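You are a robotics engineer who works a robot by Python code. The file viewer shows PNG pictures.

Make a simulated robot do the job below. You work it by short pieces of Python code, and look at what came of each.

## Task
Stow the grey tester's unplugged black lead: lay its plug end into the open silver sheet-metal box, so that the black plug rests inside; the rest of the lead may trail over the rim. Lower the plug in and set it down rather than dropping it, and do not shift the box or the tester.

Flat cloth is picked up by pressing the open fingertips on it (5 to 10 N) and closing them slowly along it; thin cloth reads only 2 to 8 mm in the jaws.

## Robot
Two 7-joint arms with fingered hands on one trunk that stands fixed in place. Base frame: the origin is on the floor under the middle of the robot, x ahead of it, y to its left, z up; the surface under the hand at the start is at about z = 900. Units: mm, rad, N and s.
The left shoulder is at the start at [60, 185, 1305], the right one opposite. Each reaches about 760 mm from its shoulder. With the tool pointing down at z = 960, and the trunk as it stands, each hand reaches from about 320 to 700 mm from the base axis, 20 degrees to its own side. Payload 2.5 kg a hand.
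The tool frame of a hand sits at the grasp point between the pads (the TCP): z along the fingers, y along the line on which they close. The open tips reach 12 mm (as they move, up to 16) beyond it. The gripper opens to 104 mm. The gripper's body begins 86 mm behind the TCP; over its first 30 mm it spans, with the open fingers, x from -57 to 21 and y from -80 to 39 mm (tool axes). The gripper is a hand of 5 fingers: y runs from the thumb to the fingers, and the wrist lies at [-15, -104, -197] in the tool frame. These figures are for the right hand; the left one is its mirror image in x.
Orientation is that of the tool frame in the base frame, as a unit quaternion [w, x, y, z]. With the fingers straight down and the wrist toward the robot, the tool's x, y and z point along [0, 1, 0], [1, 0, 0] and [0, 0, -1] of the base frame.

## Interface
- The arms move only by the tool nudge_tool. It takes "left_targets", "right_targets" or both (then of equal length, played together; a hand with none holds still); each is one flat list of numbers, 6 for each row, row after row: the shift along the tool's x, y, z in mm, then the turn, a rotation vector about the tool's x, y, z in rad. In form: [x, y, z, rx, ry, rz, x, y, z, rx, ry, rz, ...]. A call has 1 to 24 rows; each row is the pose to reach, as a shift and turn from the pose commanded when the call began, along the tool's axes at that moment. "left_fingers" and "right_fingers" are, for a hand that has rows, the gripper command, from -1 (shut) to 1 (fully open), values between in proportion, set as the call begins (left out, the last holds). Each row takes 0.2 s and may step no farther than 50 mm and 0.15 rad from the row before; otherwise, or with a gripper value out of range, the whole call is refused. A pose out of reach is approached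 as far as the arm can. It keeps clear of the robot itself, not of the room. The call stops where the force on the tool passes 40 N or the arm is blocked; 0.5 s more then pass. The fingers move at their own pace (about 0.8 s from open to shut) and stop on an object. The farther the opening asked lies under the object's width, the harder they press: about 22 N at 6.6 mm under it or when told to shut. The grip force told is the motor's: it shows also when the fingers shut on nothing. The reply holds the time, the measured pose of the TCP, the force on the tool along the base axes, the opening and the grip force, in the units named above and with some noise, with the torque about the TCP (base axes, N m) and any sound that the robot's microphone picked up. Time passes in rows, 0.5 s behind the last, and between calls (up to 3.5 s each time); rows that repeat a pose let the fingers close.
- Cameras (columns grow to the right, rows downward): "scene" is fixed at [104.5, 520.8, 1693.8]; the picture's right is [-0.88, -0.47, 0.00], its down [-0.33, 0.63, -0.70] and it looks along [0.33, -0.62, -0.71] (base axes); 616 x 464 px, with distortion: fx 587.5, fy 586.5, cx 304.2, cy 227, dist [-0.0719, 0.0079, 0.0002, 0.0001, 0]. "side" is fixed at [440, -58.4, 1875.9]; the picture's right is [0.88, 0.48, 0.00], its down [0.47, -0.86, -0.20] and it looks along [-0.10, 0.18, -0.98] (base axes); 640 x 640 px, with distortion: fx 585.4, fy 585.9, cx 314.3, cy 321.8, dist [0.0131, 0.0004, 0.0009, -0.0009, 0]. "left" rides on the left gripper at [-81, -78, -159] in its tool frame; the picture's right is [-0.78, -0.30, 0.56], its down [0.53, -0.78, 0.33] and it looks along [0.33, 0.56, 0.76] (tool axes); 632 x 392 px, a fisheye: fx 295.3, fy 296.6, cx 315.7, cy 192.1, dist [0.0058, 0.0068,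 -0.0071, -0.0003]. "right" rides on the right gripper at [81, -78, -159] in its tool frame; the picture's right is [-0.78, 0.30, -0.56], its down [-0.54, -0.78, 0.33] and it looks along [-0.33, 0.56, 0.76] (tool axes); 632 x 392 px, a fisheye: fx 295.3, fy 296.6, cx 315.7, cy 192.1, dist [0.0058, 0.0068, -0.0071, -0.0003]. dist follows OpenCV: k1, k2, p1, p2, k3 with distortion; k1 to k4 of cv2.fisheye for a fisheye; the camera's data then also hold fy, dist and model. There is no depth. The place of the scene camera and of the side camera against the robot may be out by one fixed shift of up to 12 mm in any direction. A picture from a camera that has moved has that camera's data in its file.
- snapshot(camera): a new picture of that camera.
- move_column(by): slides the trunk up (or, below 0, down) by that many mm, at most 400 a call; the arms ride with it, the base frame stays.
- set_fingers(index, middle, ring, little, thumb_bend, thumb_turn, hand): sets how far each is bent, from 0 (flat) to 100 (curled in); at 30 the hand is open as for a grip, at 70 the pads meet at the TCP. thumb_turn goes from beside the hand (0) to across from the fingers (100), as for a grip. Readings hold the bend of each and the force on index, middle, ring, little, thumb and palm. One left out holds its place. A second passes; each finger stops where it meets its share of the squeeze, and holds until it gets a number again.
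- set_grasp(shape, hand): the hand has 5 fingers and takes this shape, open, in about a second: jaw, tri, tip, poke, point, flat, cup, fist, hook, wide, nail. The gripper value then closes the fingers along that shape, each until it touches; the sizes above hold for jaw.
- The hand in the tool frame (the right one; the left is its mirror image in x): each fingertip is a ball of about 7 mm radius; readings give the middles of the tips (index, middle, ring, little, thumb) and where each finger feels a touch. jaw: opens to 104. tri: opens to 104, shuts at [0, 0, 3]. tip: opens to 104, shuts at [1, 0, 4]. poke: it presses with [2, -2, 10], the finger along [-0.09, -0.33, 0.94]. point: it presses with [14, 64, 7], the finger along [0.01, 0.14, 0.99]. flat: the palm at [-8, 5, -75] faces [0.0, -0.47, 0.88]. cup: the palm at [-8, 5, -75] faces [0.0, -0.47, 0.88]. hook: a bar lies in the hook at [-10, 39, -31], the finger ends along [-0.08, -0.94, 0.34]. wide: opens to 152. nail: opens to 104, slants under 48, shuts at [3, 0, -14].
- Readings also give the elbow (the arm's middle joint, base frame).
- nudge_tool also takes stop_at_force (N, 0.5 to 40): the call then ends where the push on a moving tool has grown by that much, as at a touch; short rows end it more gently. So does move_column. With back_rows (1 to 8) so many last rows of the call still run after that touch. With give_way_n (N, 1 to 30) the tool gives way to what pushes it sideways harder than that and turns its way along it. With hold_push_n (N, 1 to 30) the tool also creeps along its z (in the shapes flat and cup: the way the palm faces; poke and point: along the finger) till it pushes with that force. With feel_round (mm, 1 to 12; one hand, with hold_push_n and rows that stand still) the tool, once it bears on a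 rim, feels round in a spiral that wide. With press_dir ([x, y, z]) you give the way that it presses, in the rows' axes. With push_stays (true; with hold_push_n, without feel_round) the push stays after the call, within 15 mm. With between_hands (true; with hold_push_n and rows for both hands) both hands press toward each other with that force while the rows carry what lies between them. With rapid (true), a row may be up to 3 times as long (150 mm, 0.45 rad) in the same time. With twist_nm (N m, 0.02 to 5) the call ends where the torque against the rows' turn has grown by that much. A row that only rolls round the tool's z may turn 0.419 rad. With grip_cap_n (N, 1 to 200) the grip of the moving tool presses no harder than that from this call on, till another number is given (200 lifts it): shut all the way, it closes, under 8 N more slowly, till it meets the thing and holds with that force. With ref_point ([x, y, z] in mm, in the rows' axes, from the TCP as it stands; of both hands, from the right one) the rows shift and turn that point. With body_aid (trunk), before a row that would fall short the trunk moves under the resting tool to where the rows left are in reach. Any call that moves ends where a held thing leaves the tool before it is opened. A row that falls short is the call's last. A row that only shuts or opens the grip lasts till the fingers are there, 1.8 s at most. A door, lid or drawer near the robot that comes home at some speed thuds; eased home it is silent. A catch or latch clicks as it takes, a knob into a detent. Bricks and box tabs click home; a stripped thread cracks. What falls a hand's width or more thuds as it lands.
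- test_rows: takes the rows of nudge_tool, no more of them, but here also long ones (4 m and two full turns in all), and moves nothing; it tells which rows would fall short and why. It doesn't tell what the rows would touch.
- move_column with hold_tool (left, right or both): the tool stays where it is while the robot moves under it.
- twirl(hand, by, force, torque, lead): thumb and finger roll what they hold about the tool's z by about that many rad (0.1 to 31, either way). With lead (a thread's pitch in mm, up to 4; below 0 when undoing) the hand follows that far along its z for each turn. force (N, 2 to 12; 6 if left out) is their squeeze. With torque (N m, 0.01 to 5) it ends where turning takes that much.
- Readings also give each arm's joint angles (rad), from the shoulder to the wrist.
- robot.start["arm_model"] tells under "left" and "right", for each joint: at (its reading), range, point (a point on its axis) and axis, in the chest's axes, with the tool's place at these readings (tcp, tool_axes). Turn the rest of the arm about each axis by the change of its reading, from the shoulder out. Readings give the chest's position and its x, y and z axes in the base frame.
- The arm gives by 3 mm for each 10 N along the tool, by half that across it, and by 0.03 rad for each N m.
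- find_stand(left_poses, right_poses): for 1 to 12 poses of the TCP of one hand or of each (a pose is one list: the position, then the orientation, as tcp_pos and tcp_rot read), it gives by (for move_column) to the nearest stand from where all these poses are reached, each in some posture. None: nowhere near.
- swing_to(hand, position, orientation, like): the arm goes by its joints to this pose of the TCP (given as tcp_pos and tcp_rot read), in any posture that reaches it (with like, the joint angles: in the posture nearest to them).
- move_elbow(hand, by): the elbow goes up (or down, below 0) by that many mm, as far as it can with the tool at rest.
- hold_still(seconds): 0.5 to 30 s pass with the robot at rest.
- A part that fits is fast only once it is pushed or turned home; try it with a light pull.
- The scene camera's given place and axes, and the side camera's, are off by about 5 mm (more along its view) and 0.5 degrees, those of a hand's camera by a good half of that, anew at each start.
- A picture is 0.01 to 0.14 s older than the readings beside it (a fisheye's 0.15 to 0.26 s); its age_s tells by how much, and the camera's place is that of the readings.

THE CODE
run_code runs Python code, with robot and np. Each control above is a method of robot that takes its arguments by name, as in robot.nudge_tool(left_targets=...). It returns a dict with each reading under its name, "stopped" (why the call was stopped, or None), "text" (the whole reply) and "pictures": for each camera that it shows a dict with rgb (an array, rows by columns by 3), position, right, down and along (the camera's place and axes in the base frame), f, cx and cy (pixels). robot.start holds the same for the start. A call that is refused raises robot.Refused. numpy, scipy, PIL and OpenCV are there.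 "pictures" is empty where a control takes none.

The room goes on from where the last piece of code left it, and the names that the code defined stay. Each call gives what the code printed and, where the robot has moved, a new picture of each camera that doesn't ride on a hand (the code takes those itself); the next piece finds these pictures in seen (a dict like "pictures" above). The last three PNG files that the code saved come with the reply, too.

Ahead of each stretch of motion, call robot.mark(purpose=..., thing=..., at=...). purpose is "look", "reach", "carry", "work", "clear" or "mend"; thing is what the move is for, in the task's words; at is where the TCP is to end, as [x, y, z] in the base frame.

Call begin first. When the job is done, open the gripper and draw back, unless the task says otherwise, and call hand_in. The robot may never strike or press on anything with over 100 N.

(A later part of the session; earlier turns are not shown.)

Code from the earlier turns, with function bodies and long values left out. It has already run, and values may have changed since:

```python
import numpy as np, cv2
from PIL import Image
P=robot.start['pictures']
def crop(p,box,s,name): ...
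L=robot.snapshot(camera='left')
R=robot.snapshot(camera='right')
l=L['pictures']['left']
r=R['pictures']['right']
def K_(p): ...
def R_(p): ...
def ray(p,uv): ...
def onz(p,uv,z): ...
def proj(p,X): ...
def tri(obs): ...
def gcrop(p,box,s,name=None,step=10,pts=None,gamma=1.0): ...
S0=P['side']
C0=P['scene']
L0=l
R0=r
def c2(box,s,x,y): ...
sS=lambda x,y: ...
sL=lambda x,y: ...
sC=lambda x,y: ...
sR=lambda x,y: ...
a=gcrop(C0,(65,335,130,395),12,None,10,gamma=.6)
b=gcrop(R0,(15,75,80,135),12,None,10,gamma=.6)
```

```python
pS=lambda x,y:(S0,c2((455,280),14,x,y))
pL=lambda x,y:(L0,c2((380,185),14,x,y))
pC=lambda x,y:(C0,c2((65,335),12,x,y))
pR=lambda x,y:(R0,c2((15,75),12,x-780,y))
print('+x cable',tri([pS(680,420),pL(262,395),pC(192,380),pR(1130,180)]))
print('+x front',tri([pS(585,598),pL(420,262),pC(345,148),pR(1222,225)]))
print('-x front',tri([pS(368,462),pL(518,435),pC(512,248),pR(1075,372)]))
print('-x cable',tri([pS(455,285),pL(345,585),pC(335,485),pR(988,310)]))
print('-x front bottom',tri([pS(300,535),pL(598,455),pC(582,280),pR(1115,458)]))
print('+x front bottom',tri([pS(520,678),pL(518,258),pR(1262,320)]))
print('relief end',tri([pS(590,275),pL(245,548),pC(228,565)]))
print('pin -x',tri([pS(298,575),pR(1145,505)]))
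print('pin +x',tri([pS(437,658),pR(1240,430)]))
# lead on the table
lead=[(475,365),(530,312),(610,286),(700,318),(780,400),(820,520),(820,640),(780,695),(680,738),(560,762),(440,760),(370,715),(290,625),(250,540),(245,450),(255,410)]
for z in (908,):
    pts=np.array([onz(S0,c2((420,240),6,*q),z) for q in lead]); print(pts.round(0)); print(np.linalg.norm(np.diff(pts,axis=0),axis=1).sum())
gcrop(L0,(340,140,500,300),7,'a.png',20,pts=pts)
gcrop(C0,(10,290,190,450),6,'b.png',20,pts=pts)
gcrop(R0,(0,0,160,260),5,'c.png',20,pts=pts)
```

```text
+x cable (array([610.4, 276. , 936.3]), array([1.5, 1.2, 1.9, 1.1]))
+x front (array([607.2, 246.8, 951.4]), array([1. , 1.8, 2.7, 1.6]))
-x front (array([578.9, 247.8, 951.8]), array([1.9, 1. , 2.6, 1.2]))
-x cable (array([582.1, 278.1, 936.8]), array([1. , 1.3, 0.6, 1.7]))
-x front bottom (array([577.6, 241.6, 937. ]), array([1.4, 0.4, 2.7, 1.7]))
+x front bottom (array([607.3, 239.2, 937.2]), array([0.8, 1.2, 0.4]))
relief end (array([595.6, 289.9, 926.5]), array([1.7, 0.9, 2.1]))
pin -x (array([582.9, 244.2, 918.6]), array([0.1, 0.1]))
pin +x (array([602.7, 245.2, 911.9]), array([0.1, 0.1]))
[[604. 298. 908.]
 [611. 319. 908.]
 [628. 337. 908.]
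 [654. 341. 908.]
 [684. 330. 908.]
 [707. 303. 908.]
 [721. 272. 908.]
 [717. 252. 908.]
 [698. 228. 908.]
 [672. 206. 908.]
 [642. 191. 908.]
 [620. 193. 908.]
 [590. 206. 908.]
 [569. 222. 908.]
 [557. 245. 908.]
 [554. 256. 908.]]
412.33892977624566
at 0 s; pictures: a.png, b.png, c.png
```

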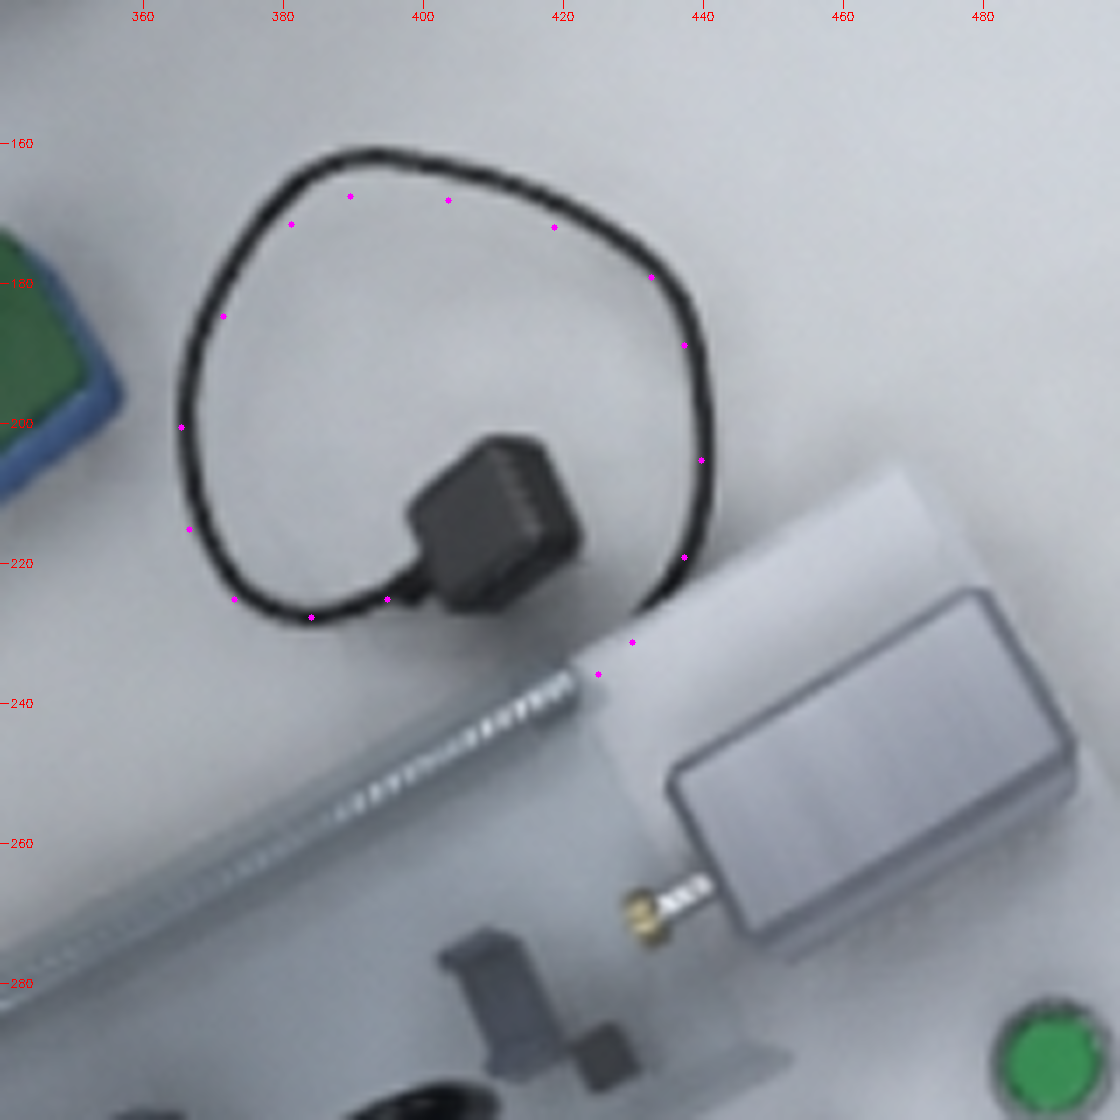

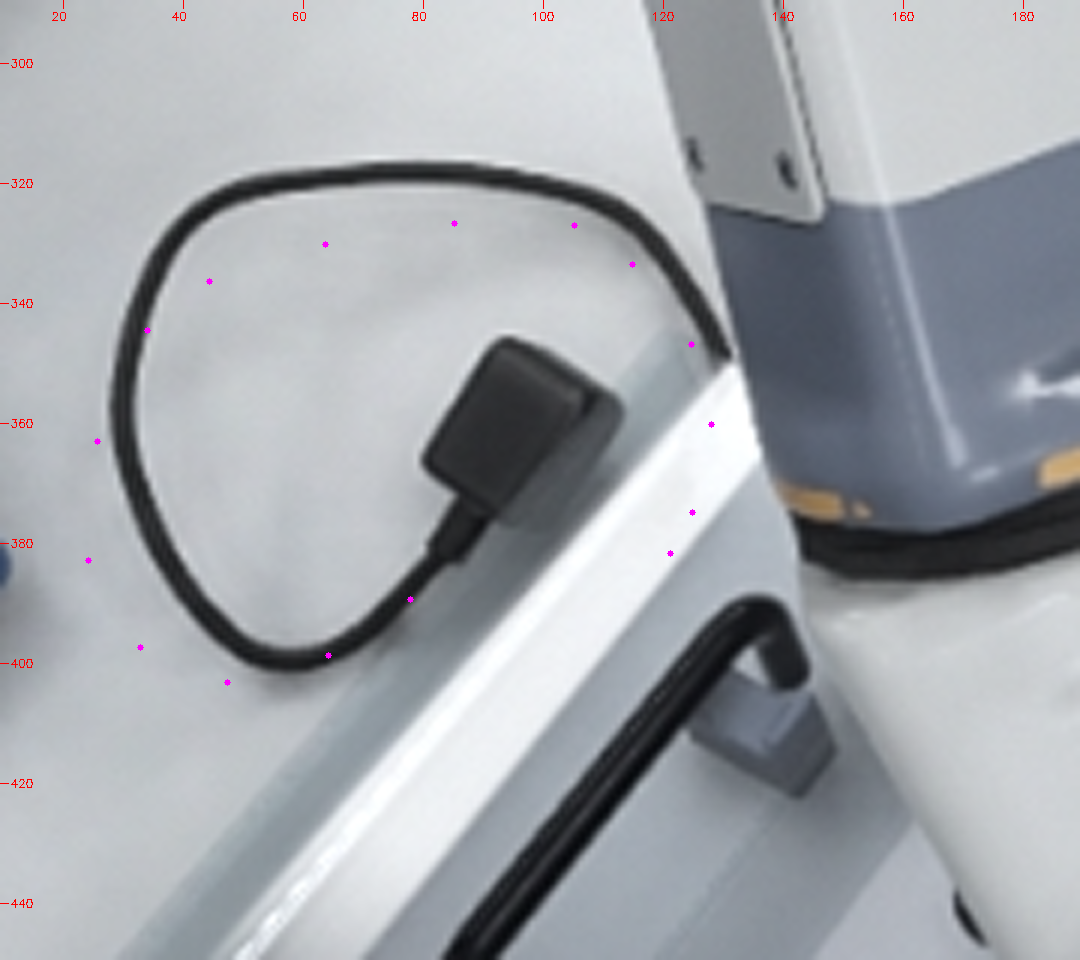

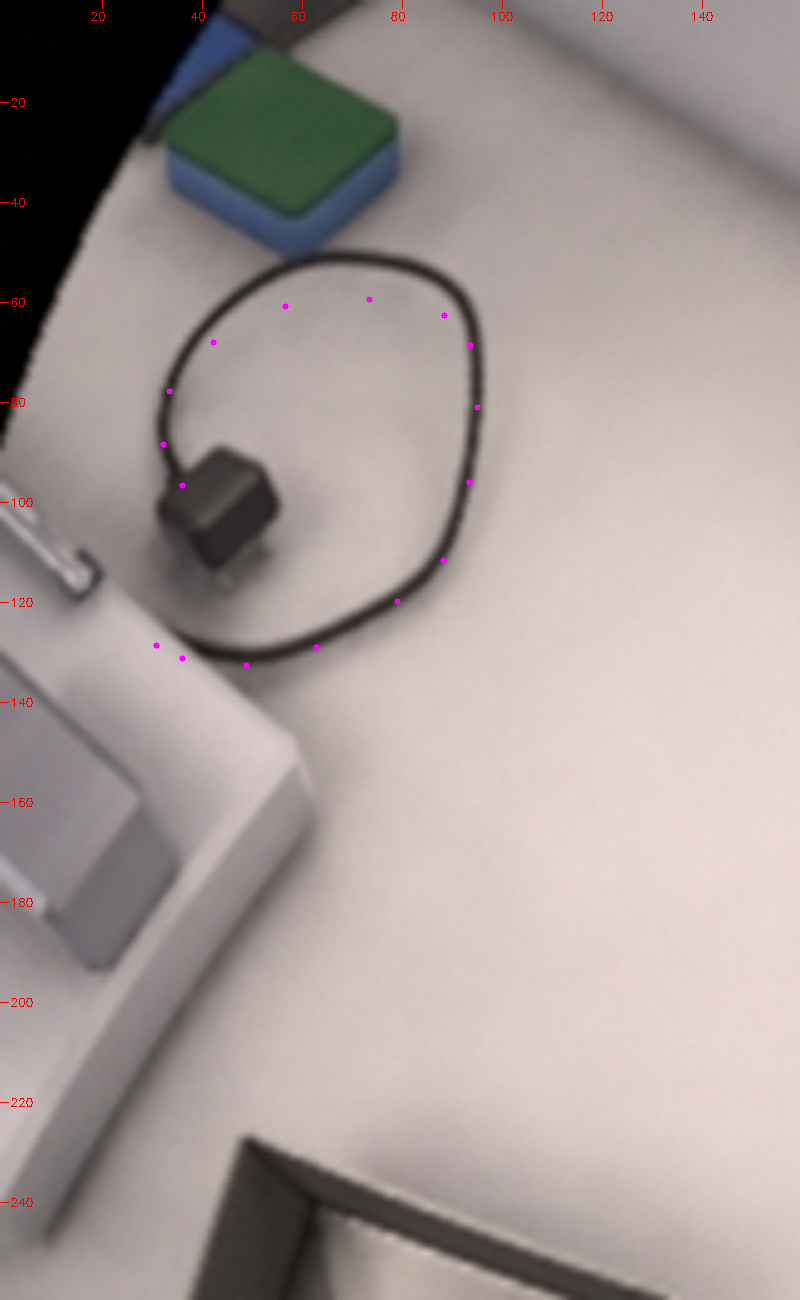

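```python
def stretch(p,box,s,step=10,lo=None,hi=None):
    q=dict(p); sub=p['rgb'][box[1]:box[3],box[0]:box[2]]
    lo=np.percentile(sub,8) if lo is None else lo; hi=np.percentile(sub,99) if hi is None else hi
    q['rgb']=np.clip((p['rgb'].astype(float)-lo)/(hi-lo)*255,0,255).astype(np.uint8)
    return gcrop(q,box,s,None,step)
Image.fromarray(stretch(S0,(390,140,540,320),7)).save('a.png')
Image.fromarray(stretch(L0,(300,210,480,350),7)).save('b.png')
Image.fromarray(stretch(C0,(10,320,190,464),7)).save('c.png')
```

```text
at 0 s; pictures: a.png, b.png, c.png
```

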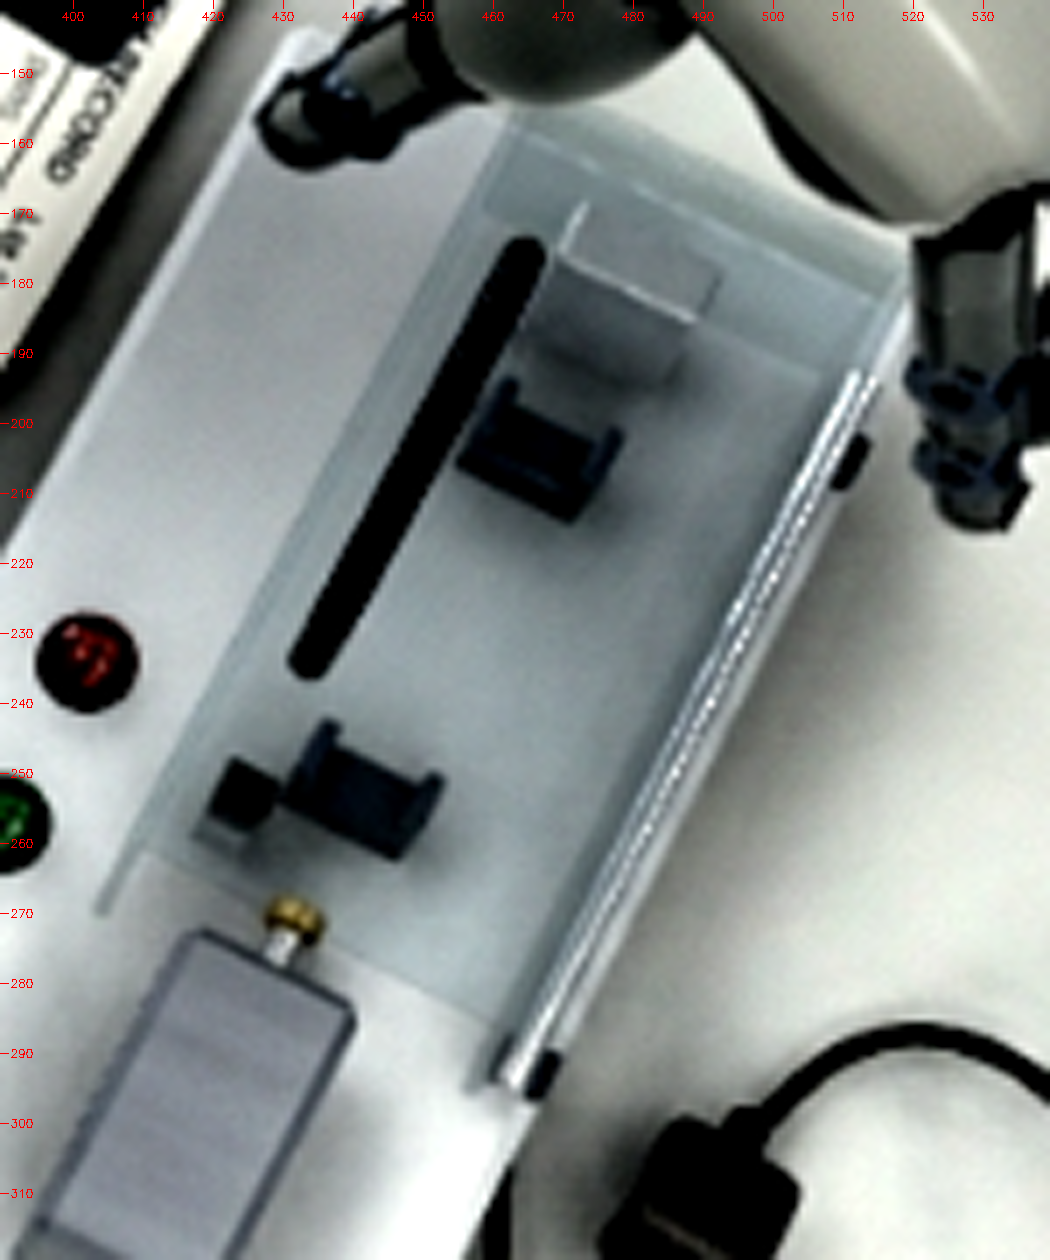

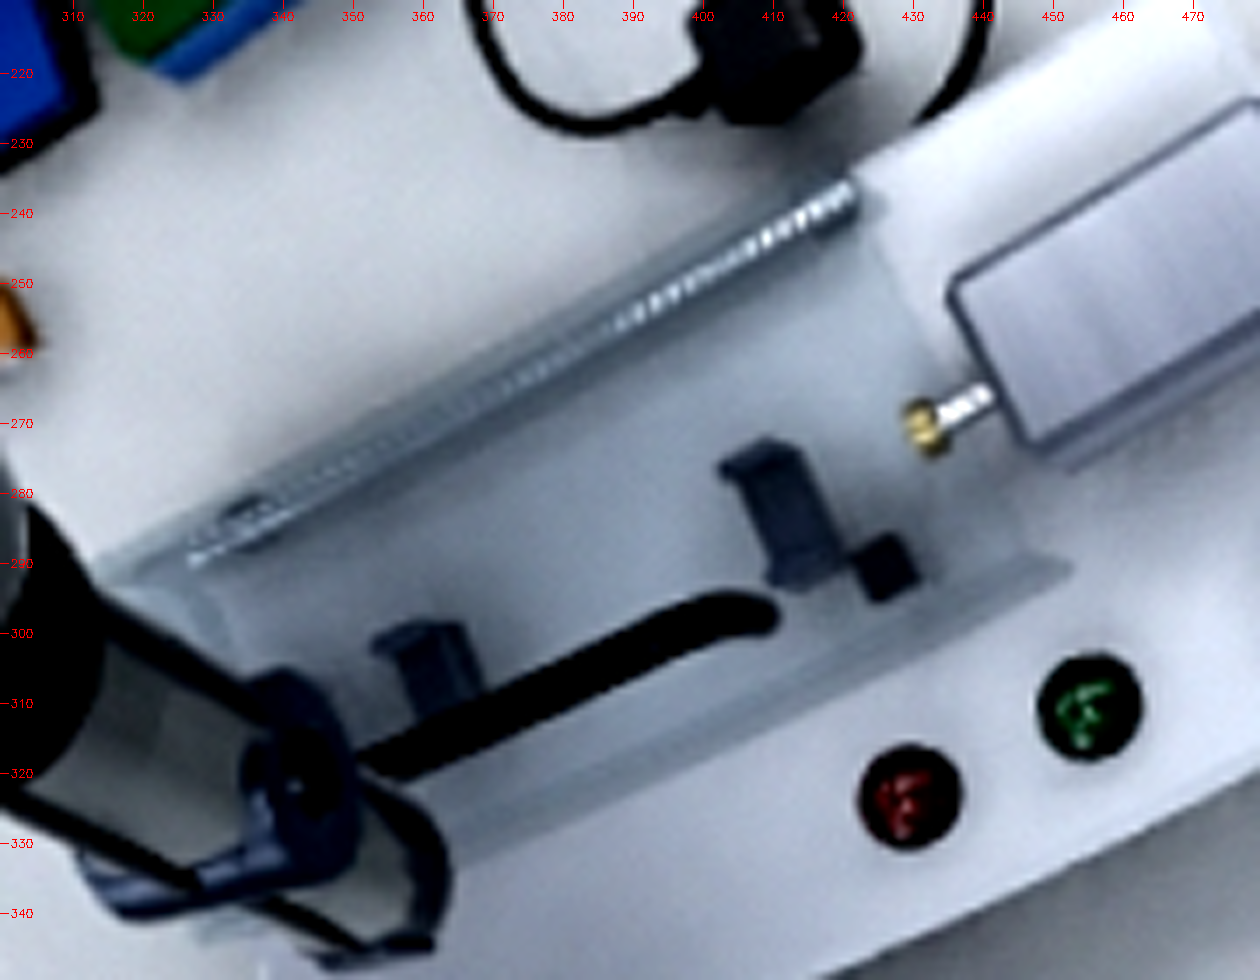

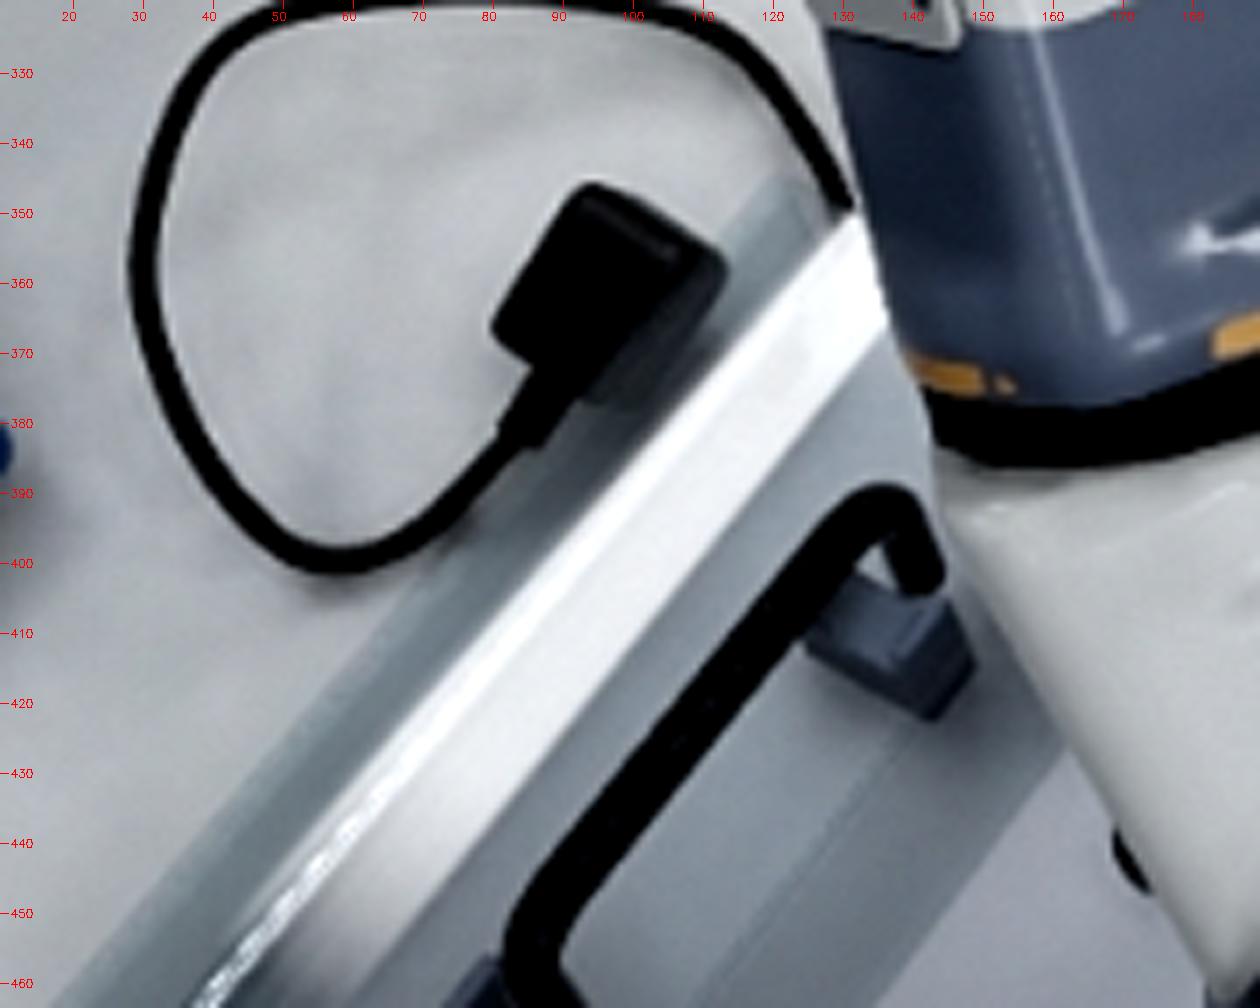

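```python
gcrop(S0,(370,20,590,230),5,'a.png',20)
gcrop(L0,(150,120,390,370),5,'b.png',20)
gcrop(C0,(200,0,350,120),8,'c.png',20)
```

```text
at 0 s; pictures: a.png, b.png, c.png
```

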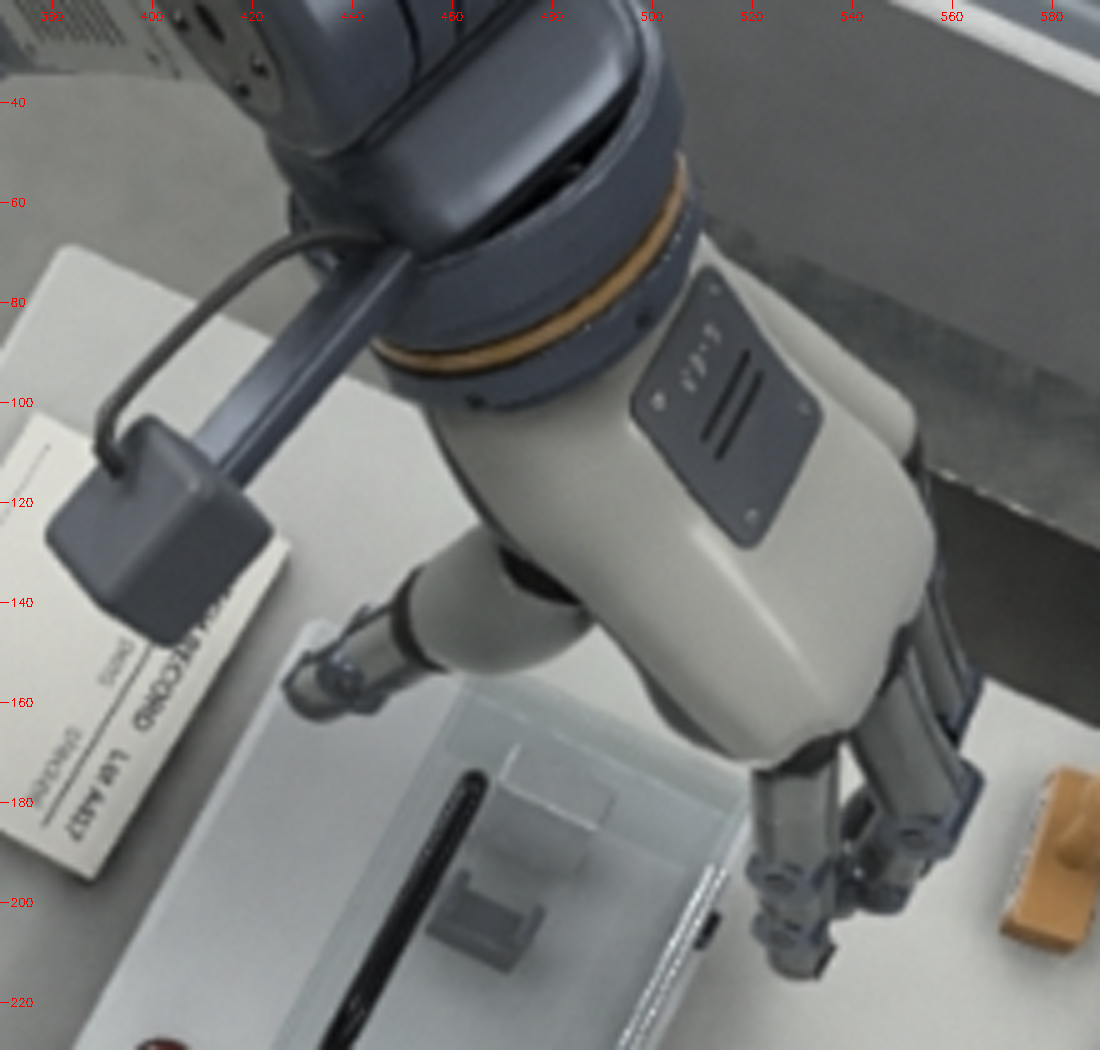

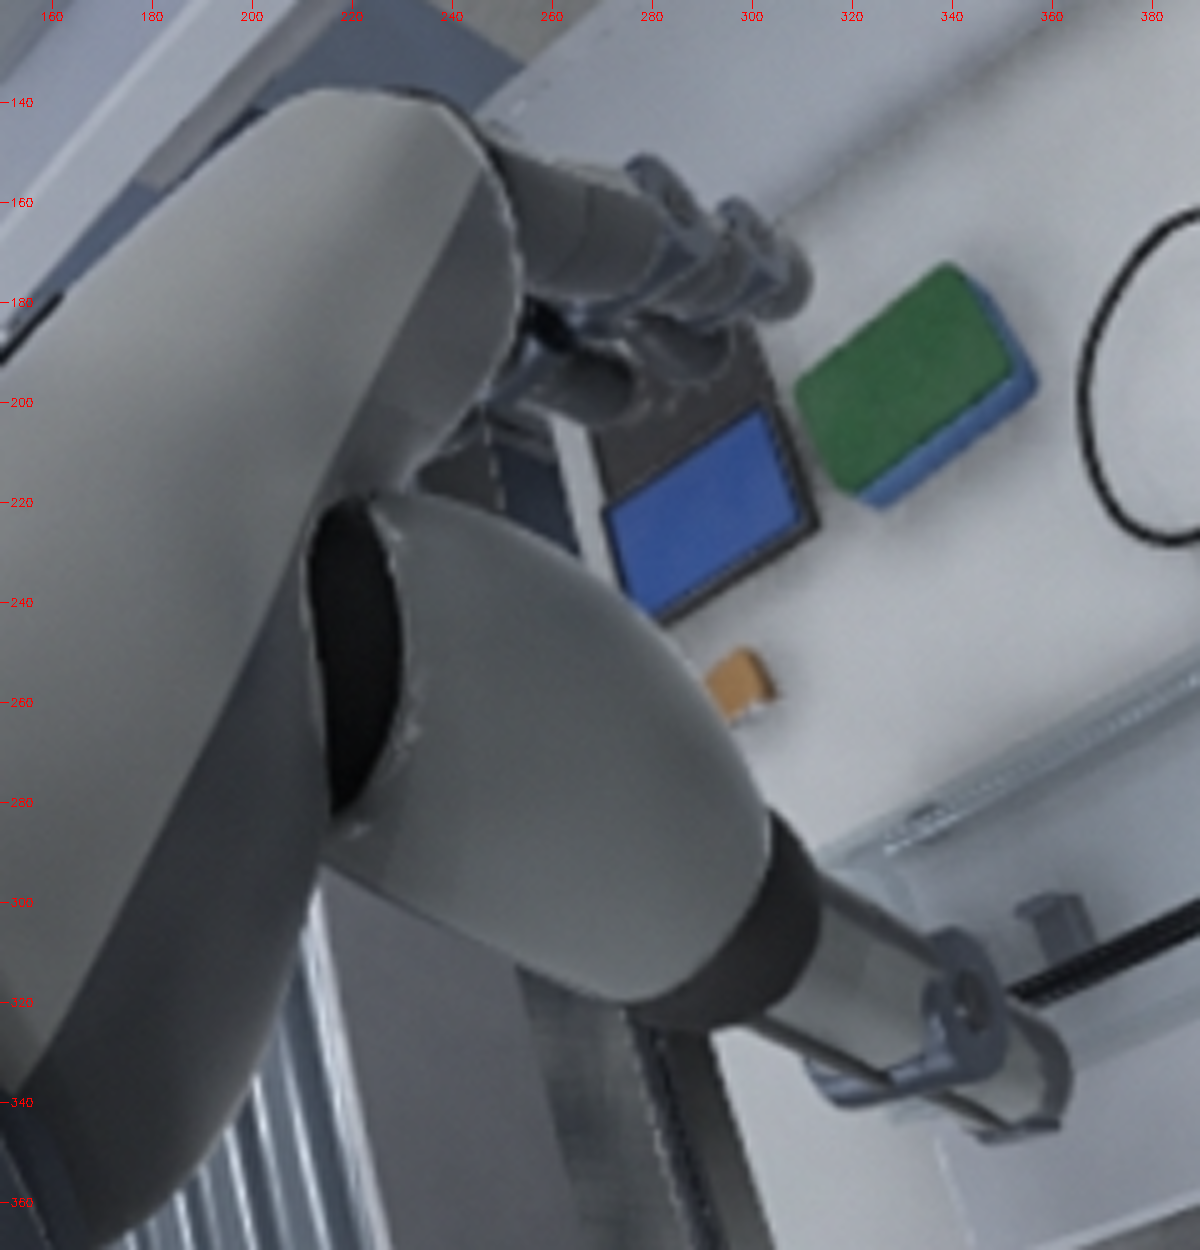

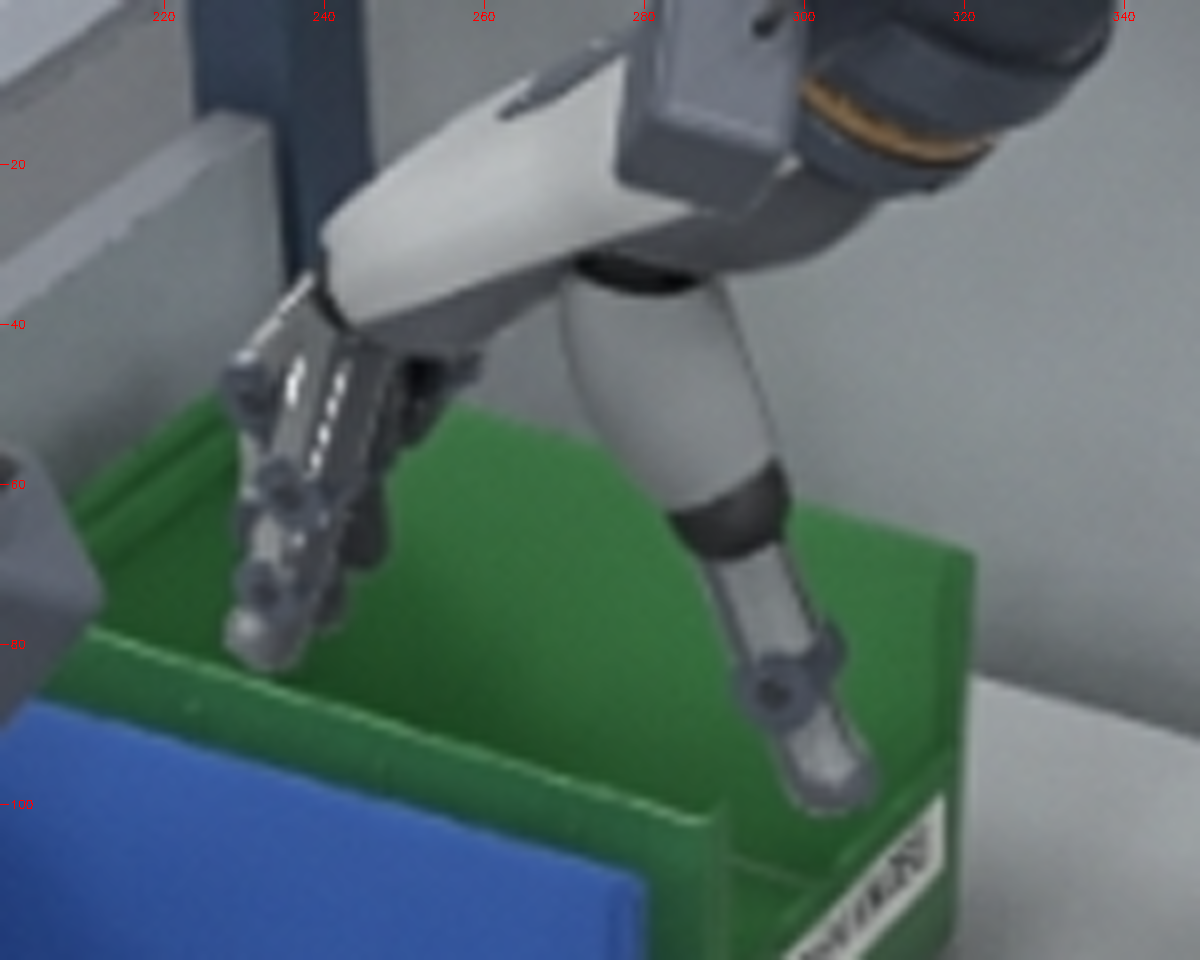

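```python
from scipy.spatial.transform import Rotation as Rot
def q2R(q): return Rot.from_quat([q[1],q[2],q[3],q[0]]).as_matrix()
def R2q(R):
    q=Rot.from_matrix(R).as_quat(); return [q[3],q[0],q[1],q[2]]
cS=lambda x,y:(S0,c2((390,140),7,x,y)); cL=lambda x,y:(L0,c2((300,210),7,x,y)); cC=lambda x,y:(C0,c2((10,320),7,x,y))
print('cover top back right',tri([cL(855,175),cC(778,172)]))
print('cover top back right',tri([cS(515,1045),cL(855,175),cC(778,172)]))
print('cover top front right',tri([cS(135,840),cL(1025,552)]))
print('cover bottom front right',tri([cS(100,915),cL(1072,567)]))
print('cover top back left',tri([cS(920,270),cL(85,570)]))
print('hinge rod right',tri([cS(510,1085),cL(850,195)]))
print('handle foot',tri([cL(765,617),cC(920,580)]))
st=robot.start
Rl=q2R(st['left_tcp_rot']); tl=np.array(st['left_tcp_pos'])
def onplane_tool(p,uv,R,t,x=0):
    o=R.T@(p['position']-t); d=R.T@ray(p,uv); return (o+d*(x-o[0])/d[0]).round(0)
for n,q in dict(base=(350,650),base_out=(330,865),base_in=(400,492),mid_out=(520,965),mid_in=(640,600),mcp=(745,960),mcp_out=(680,1030),mcp_in=(800,850),ip=(915,1030),tip=(1020,1090)).items():
    print(n,onplane_tool(L0,c2((150,120),5,*q),Rl,tl))
Rr=q2R(st['right_tcp_rot']); tr=np.array(st['right_tcp_pos'])
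for n,q in dict(base=(640,270),base_out=(720,280),base_in=(565,290),mcp=(735,520),mcp_out=(790,500),mcp_in=(675,530),ip=(785,670),ip_out=(840,650),tip=(835,775),heel=(800,260),ring=(940,190),knuckle=(325,240),pip=(228,375)).items():
    print('R',n,onplane_tool(C0,c2((200,0),8,*q),Rr,tr))
# shelf front edge: intersect planes through the edge as seen from two cameras
def plane(p,a,b):
    n=np.cross(ray(p,a),ray(p,b)); n/=np.linalg.norm(n); return n,n@p['position']
n1,d1=plane(S0,(637,205),(452,637))
n2,d2=plane(L0,(345,20),(250,87))
n3,d3=plane(R0,(345,3),(490,150))
for (na,da) in ((n2,d2),(n3,d3)):
  for y in (0,260): print('shelf',np.linalg.solve(np.array([n1,na,[0,1,0]]),[d1,da,y]).round(0))
print('bottle',tri([(L0,(500,88)),(R0,(240,155))]), 'bottle top',tri([(L0,(488,1)),(R0,(290,78))]))
```

```text
cover top back right (array([ 526.2,  248.7, 1019.9]), array([2.2, 2.2]))
cover top back right (array([ 528.5,  248.4, 1016.8]), array([1.8, 3.3, 1.6]))
cover top front right (array([ 438.3,  250.2, 1020.5]), array([1.2, 1.2]))
cover bottom front right (array([438. , 250.2, 962.9]), array([0.1, 0.1]))
cover top back left (array([ 533.4,  455.8, 1011.2]), array([1.8, 1.8]))
hinge rod right (array([538.4, 257.6, 965.3]), array([0.5, 0.5]))
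handle foot (array([ 452.4,  303.9, 1015.5]), array([0.7, 0.7]))
base [  0. -23. -88.]
base_out [  0. -42. -93.]
base_in [  0.  -5. -79.]
mid_out [  0. -49. -76.]
mid_in [  0.  -8. -46.]
mcp [  0. -48. -46.]
mcp_out [  0. -55. -58.]
mcp_in [  0. -35. -30.]
ip [  0. -56. -19.]
tip [  0. -65.  -1.]
R base [  0. -29. -97.]
R base_out [  0. -45. -99.]
R base_in [  0. -14. -89.]
R mcp [  0. -47. -53.]
R mcp_out [  0. -58. -60.]
R mcp_in [  0. -35. -48.]
R ip [  0. -57. -25.]
R ip_out [  0. -68. -33.]
R tip [  0. -67.  -6.]
R heel [   0.  -61. -106.]
R ring [   0.  -87. -125.]
R knuckle [  0.  36. -87.]
R pip [  0.  60. -55.]
shelf [ 637.    0. 1271.]
shelf [ 622.  260. 1301.]
shelf [ 629.    0. 1295.]
shelf [ 624.  260. 1294.]
bottle (array([798.8, -88.9, 809.4]), array([9.8, 9.8])) bottle top (array([ 753.4,  -66.9, 1107.9]), array([5.9, 5.9]))
at 0 s; pictures: none, as the robot has not moved
```

```python
from scipy.ndimage import map_coordinates, gaussian_filter
from scipy.interpolate import splprep, splev
uv=np.array([c2((420,240),6,*q) for q in lead])
tck,u=splprep(uv.T,s=0.5); U=np.array(splev(np.linspace(0,1,30),tck)).T
G={id(p):gaussian_filter(p['rgb'].astype(float).mean(2),1.0) for p in (C0,L0,R0)}
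out=[]
for q in U:
    zs=np.arange(900,960,1.); X=np.array([onz(S0,q,z) for z in zs]); sc=0
    for p in (C0,L0,R0):
        w=proj(p,X); sc=sc+map_coordinates(G[id(p)],[w[:,1],w[:,0]],order=1)
    out.append(X[np.argmin(sc)])
out=np.array(out); print(out.round(0)); print(np.linalg.norm(np.diff(out,axis=0),axis=1).sum())
Rdown=np.array([[0,1,0],[1,0,0],[0,0,-1.]]).T
def Rpose(yaw=0,tilt=0,lean=0):
    return Rot.from_euler('z',yaw,degrees=True).as_matrix()@Rot.from_euler('y',tilt,degrees=True).as_matrix()@Rot.from_euler('x',lean,degrees=True).as_matrix()@Rdown
def rows_from(poses,p0,R0_):
    o=[]
    for p,R in poses: o+=list(R0_.T@(np.array(p)-p0))+list(Rot.from_matrix(R0_.T@R).as_rotvec())
    return [float(x) for x in o]
for yaw in (0,-20,-45):
    poses=[((570,260,1100),Rpose(0,5)),((594,258,935),Rpose(0,5)),((594,250,1060),Rpose(0,5)),((520,120,1070),Rpose(yaw/2,5)),((390,0,1060),Rpose(yaw,5)),((390,0,935),Rpose(yaw,5))]
    t=robot.test_rows(left_targets=rows_from(poses,tl,Rl)); print(yaw,t['text'])
```

```text
[[603. 297. 911.]
 [607. 312. 909.]
 [615. 325. 910.]
 [624. 331. 918.]
 [634. 331. 931.]
 [645. 327. 942.]
 [656. 320. 953.]
 [667. 311. 959.]
 [679. 306. 953.]
 [689. 297. 950.]
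 [698. 287. 946.]
 [707. 277. 940.]
 [712. 265. 937.]
 [711. 250. 939.]
 [706. 238. 938.]
 [698. 227. 935.]
 [688. 218. 933.]
 [679. 210. 930.]
 [669. 202. 927.]
 [658. 195. 923.]
 [646. 190. 920.]
 [633. 188. 919.]
 [620. 189. 921.]
 [607. 193. 921.]
 [594. 199. 920.]
 [582. 205. 921.]
 [570. 212. 929.]
 [560. 218. 945.]
 [552. 226. 959.]
 [548. 240. 959.]]
424.2827272801775
0 every row is in reach
left fingertips at the last pose, as now bent (base frame): [[447.0, -7.0, 927.0], [448.0, 10.0, 926.0], [449.0, 27.0, 930.0], [448.0, 42.0, 949.0], [330.0, -1.0, 938.0]]
-20 every row is in reach
left fingertips at the last pose, as now bent (base frame): [[441.0, -26.0, 927.0], [448.0, -10.0, 926.0], [455.0, 5.0, 930.0], [459.0, 20.0, 949.0], [334.0, 19.0, 939.0]]
-45 every row is in reach
left fingertips at the last pose, as now bent (base frame): [[426.0, -46.0, 927.0], [438.0, -34.0, 926.0], [451.0, -23.0, 930.0], [461.0, -12.0, 949.0], [347.0, 41.0, 939.0]]
at 0 s; pictures: scene, side
```

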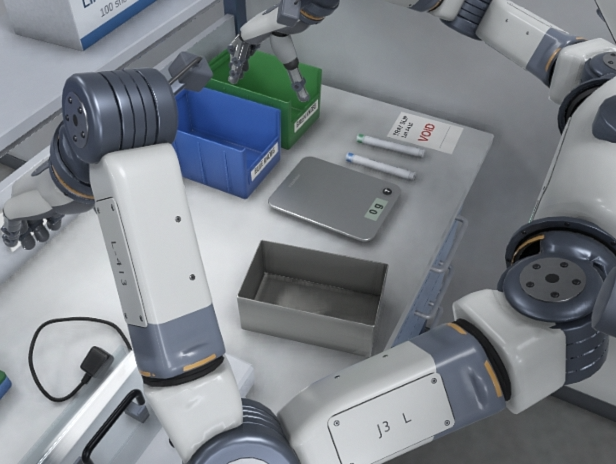

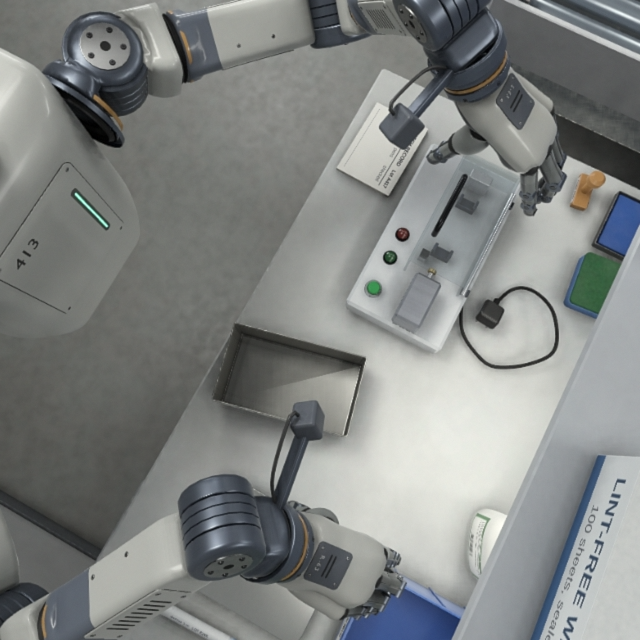

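```python
from scipy.interpolate import CubicSpline
from scipy.spatial.transform import Slerp
cmd={'p':tl.copy(),'R':Rdown.copy()}
def g(mm): return float(-1+2*mm/104)
def bez(ctrl,t):
    c=[np.array(x,float) for x in ctrl]
    while len(c)>1: c=[a*(1-t)+b*t for a,b in zip(c[:-1],c[1:])]
    return c[0]
def path(ctrl,R1,n,ease=True):
    ctrl=[cmd['p']]+list(ctrl)
    T=np.linspace(0,1,400); X=np.array([bez(ctrl,t) for t in T]); s=np.r_[0,np.cumsum(np.linalg.norm(np.diff(X,axis=0),axis=1))]
    sl=Slerp([0,1],Rot.from_matrix([cmd['R'],R1])); out=[]
    for i in range(1,n+1):
        a=i/n
        if ease: a=0.35*a+0.65*(3*a*a-2*a**3)
        a=min(a,1.0)
        t=np.interp(a*s[-1],s,T) if s[-1]>1e-6 else a
        out.append((bez(ctrl,t),sl(a).as_matrix()))
    return out
def show(r):
    print({k:r[k] for k in r if k.startswith('left_') or k in('stopped','time_s','chest position')})
    if 'sound' in r['text'].lower() or r['stopped']: print(r['text'])
def go(poses,**kw):
    r=robot.nudge_tool(left_targets=rows_from(poses,cmd['p'],cmd['R']),**kw)
    if r['stopped']: cmd['p']=np.array(r['left_tcp_pos']); cmd['R']=q2R(r['left_tcp_rot'])
    else: cmd['p']=np.array(poses[-1][0],float); cmd['R']=poses[-1][1]
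    show(r); return r
Rg=Rpose(-5,7)
pre=np.array([598,258,1020.])
robot.mark(purpose='reach',thing='black plug',at=[594,258,935])
r1=go(path([(575,262,1140),pre],Rg,11),left_fingers=g(48))
print(r1['text'])
L1=robot.snapshot(camera='left')['pictures']['left']
gcrop(L1,(150,60,560,392),3,'a.png',20)
```

```text
{'stopped': None, 'time_s': 2.6, 'left_tcp_pos': [597.9, 257.1, 1021.4], 'left_tcp_rot': [-0.044, 0.735, 0.675, -0.041], 'left_force': [-0.4, -0.9, 0.0], 'left_torque': [-0.01, -0.01, -0.04], 'left_opening': 48.3, 'left_grip_force': 0.1, 'left_shape': 'jaw', 'left_bend': [51.0, 52.0, 52.0, 51.0, 51.0, 100.0], 'left_finger forces': [0.0, 0.0, 0.1, 0.1, 0.0, 0.0], 'left_fingertips': [[-5.9, 31.5, 5.0], [11.0, 30.9, 3.9], [27.1, 32.7, 0.1], [42.0, 34.8, -11.9], [1.0, -32.6, 2.7]], 'left_joint angles': [1.025, 0.599, -0.752, 1.091, 0.862, -1.232, 0.168], 'left_elbow': [264.7, 327.5, 1194.7], 'chest position': [0.2, -0.4, 1300.0]}
time_s: 2.6
left_tcp_pos: [597.9, 257.1, 1021.4]
left_tcp_rot: [-0.044, 0.735, 0.675, -0.041]
left_force: [-0.4, -0.9, 0.0]
left_torque: [-0.01, -0.01, -0.04]
left_opening: 48.3
left_grip_force: 0.1
left_shape: jaw
left_bend: [51.0, 52.0, 52.0, 51.0, 51.0, 100.0]
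left_finger forces: [0.0, 0.0, 0.1, 0.1, 0.0, 0.0]
left_fingertips: [[-5.9, 31.5, 5.0], [11.0, 30.9, 3.9], [27.1, 32.7, 0.1], [42.0, 34.8, -11.9], [1.0, -32.6, 2.7]]
left_joint angles: [1.025, 0.599, -0.752, 1.091, 0.862, -1.232, 0.168]
left_elbow: [264.7, 327.5, 1194.7]
right_tcp_pos: [514.5, -128.8, 1210.6]
right_tcp_rot: [-0.001, 0.707, 0.708, 0.0]
right_force: [0.3, 0.1, 0.4]
right_torque: [0.02, 0.0, -0.03]
right_opening: 103.8
right_grip_force: 0.1
right_shape: jaw
right_bend: [30.0, 30.0, 30.0, 30.0, 30.0, 97.0]
right_finger forces: [0.0, 0.1, 0.0, 0.0, 0.0, 0.1]
right_fingertips: [[6.1, 58.6, 3.7], [-11.3, 59.4, 4.2], [-26.9, 58.9, -0.5], [-42.5, 57.4, -19.3], [-0.5, -58.8, 2.4]]
right_joint angles: [1.517, 0.686, -1.103, 1.759, -2.089, 1.646, -2.215]
right_elbow: [277.2, -341.5, 1295.7]
left joints allow a turn about the tool's z of: [0.698, -1.396]
trunk travel left (down, up): [-700.0, 240.0]
chest position: [0.2, -0.4, 1300.0]
chest axes: [[1.0, 0.0, -0.0002], [0.0, 1.0, 0.0], [0.0002, 0.0, 1.0]]
at 3 s; pictures: scene, side, a.png
```

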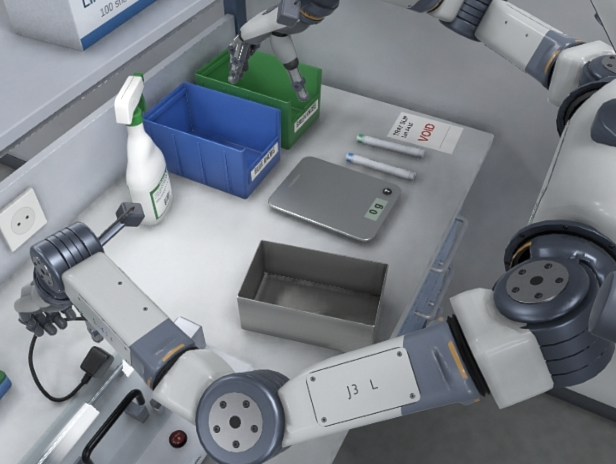

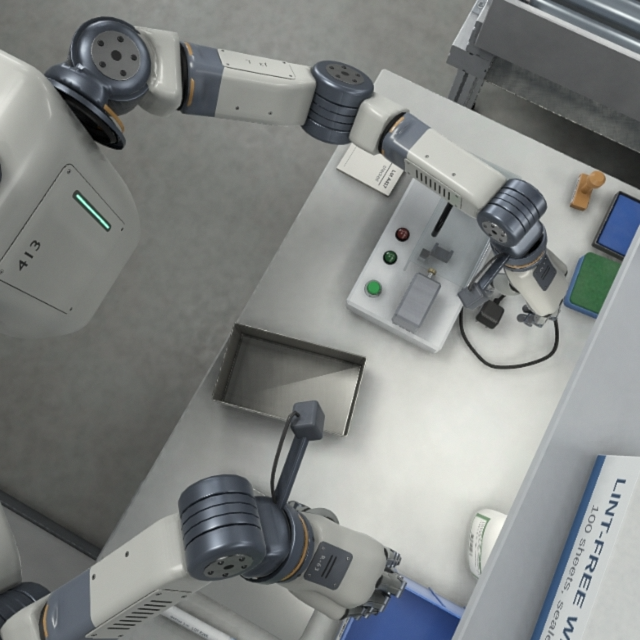

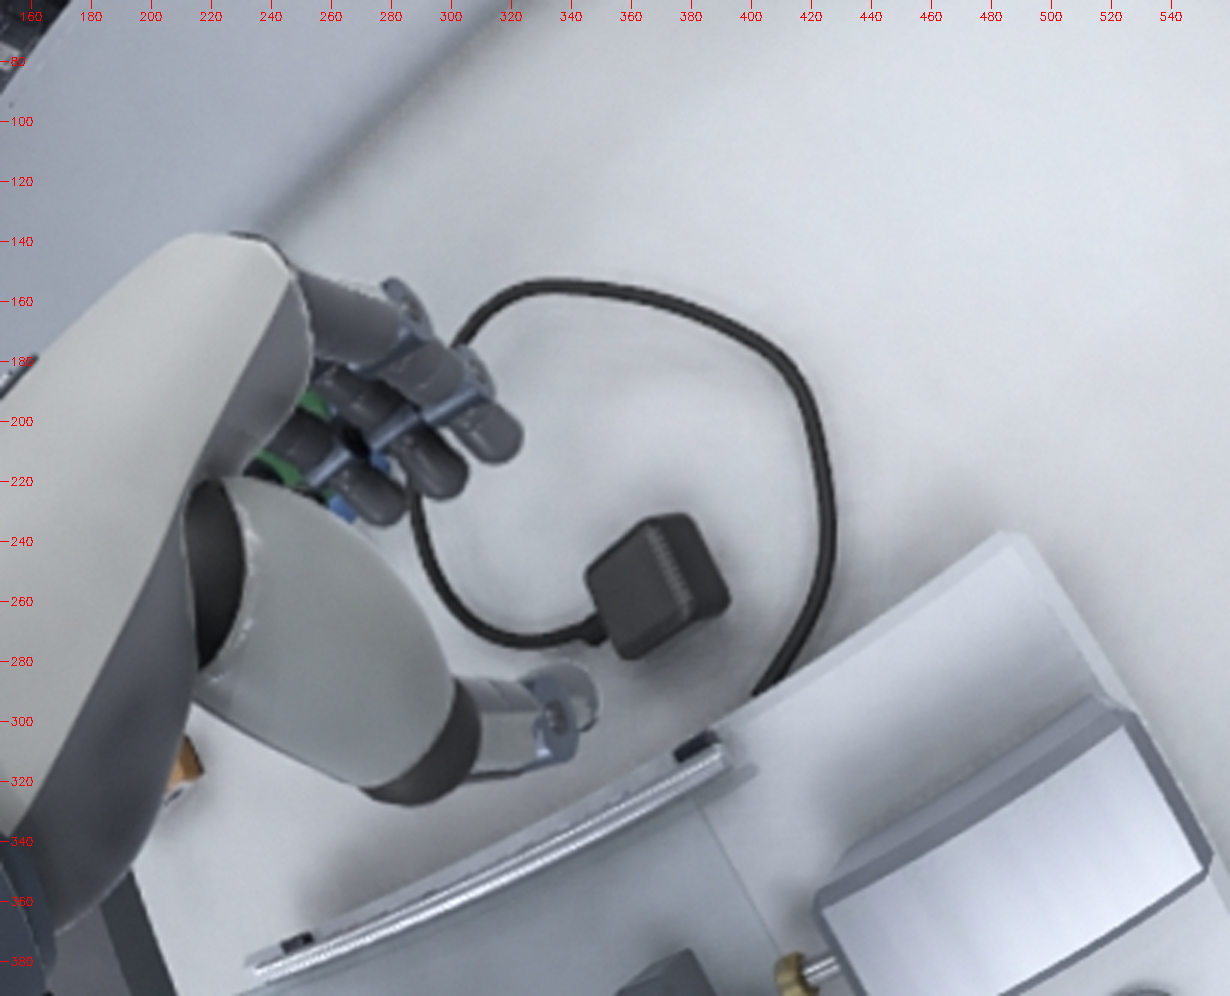

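```python
R1=q2R(r1['left_tcp_rot']); t1=np.array(r1['left_tcp_pos'])
tips=np.array(r1['left_fingertips'])@R1.T+t1
corn=np.array([[610.4,276,936.3],[607.2,246.8,951.4],[578.9,247.8,951.8],[582.1,278.1,936.8],[577.6,241.6,937],[607.3,239.2,937.2],[595.6,289.9,926.5],[538.4,257.6,965.3],[528.5,248.4,1016.8],[547.4,165.6,950.7],[496.6,243.1,1004.4],[477.2,262.3,986.9]])
gcrop(L1,(260,170,440,340),7,'a.png',10,pts=np.vstack([tips,corn]),gamma=.7)
for n,q in dict(mcp=(440,745),mcp_out=(410,805),ip=(553,715),ip_out=(555,762),prox_out=(500,775),tip=(570,690)).items():
    print(n,onplane_tool(L1,c2((150,60),3,*q),R1,t1))
```

```text
mcp [  0. -46. -47.]
mcp_out [  0. -56. -58.]
ip [  0. -39.  -7.]
ip_out [  0. -49. -13.]
prox_out [  0. -51. -33.]
tip [  0. -32.   3.]
at 3 s; pictures: a.png
```

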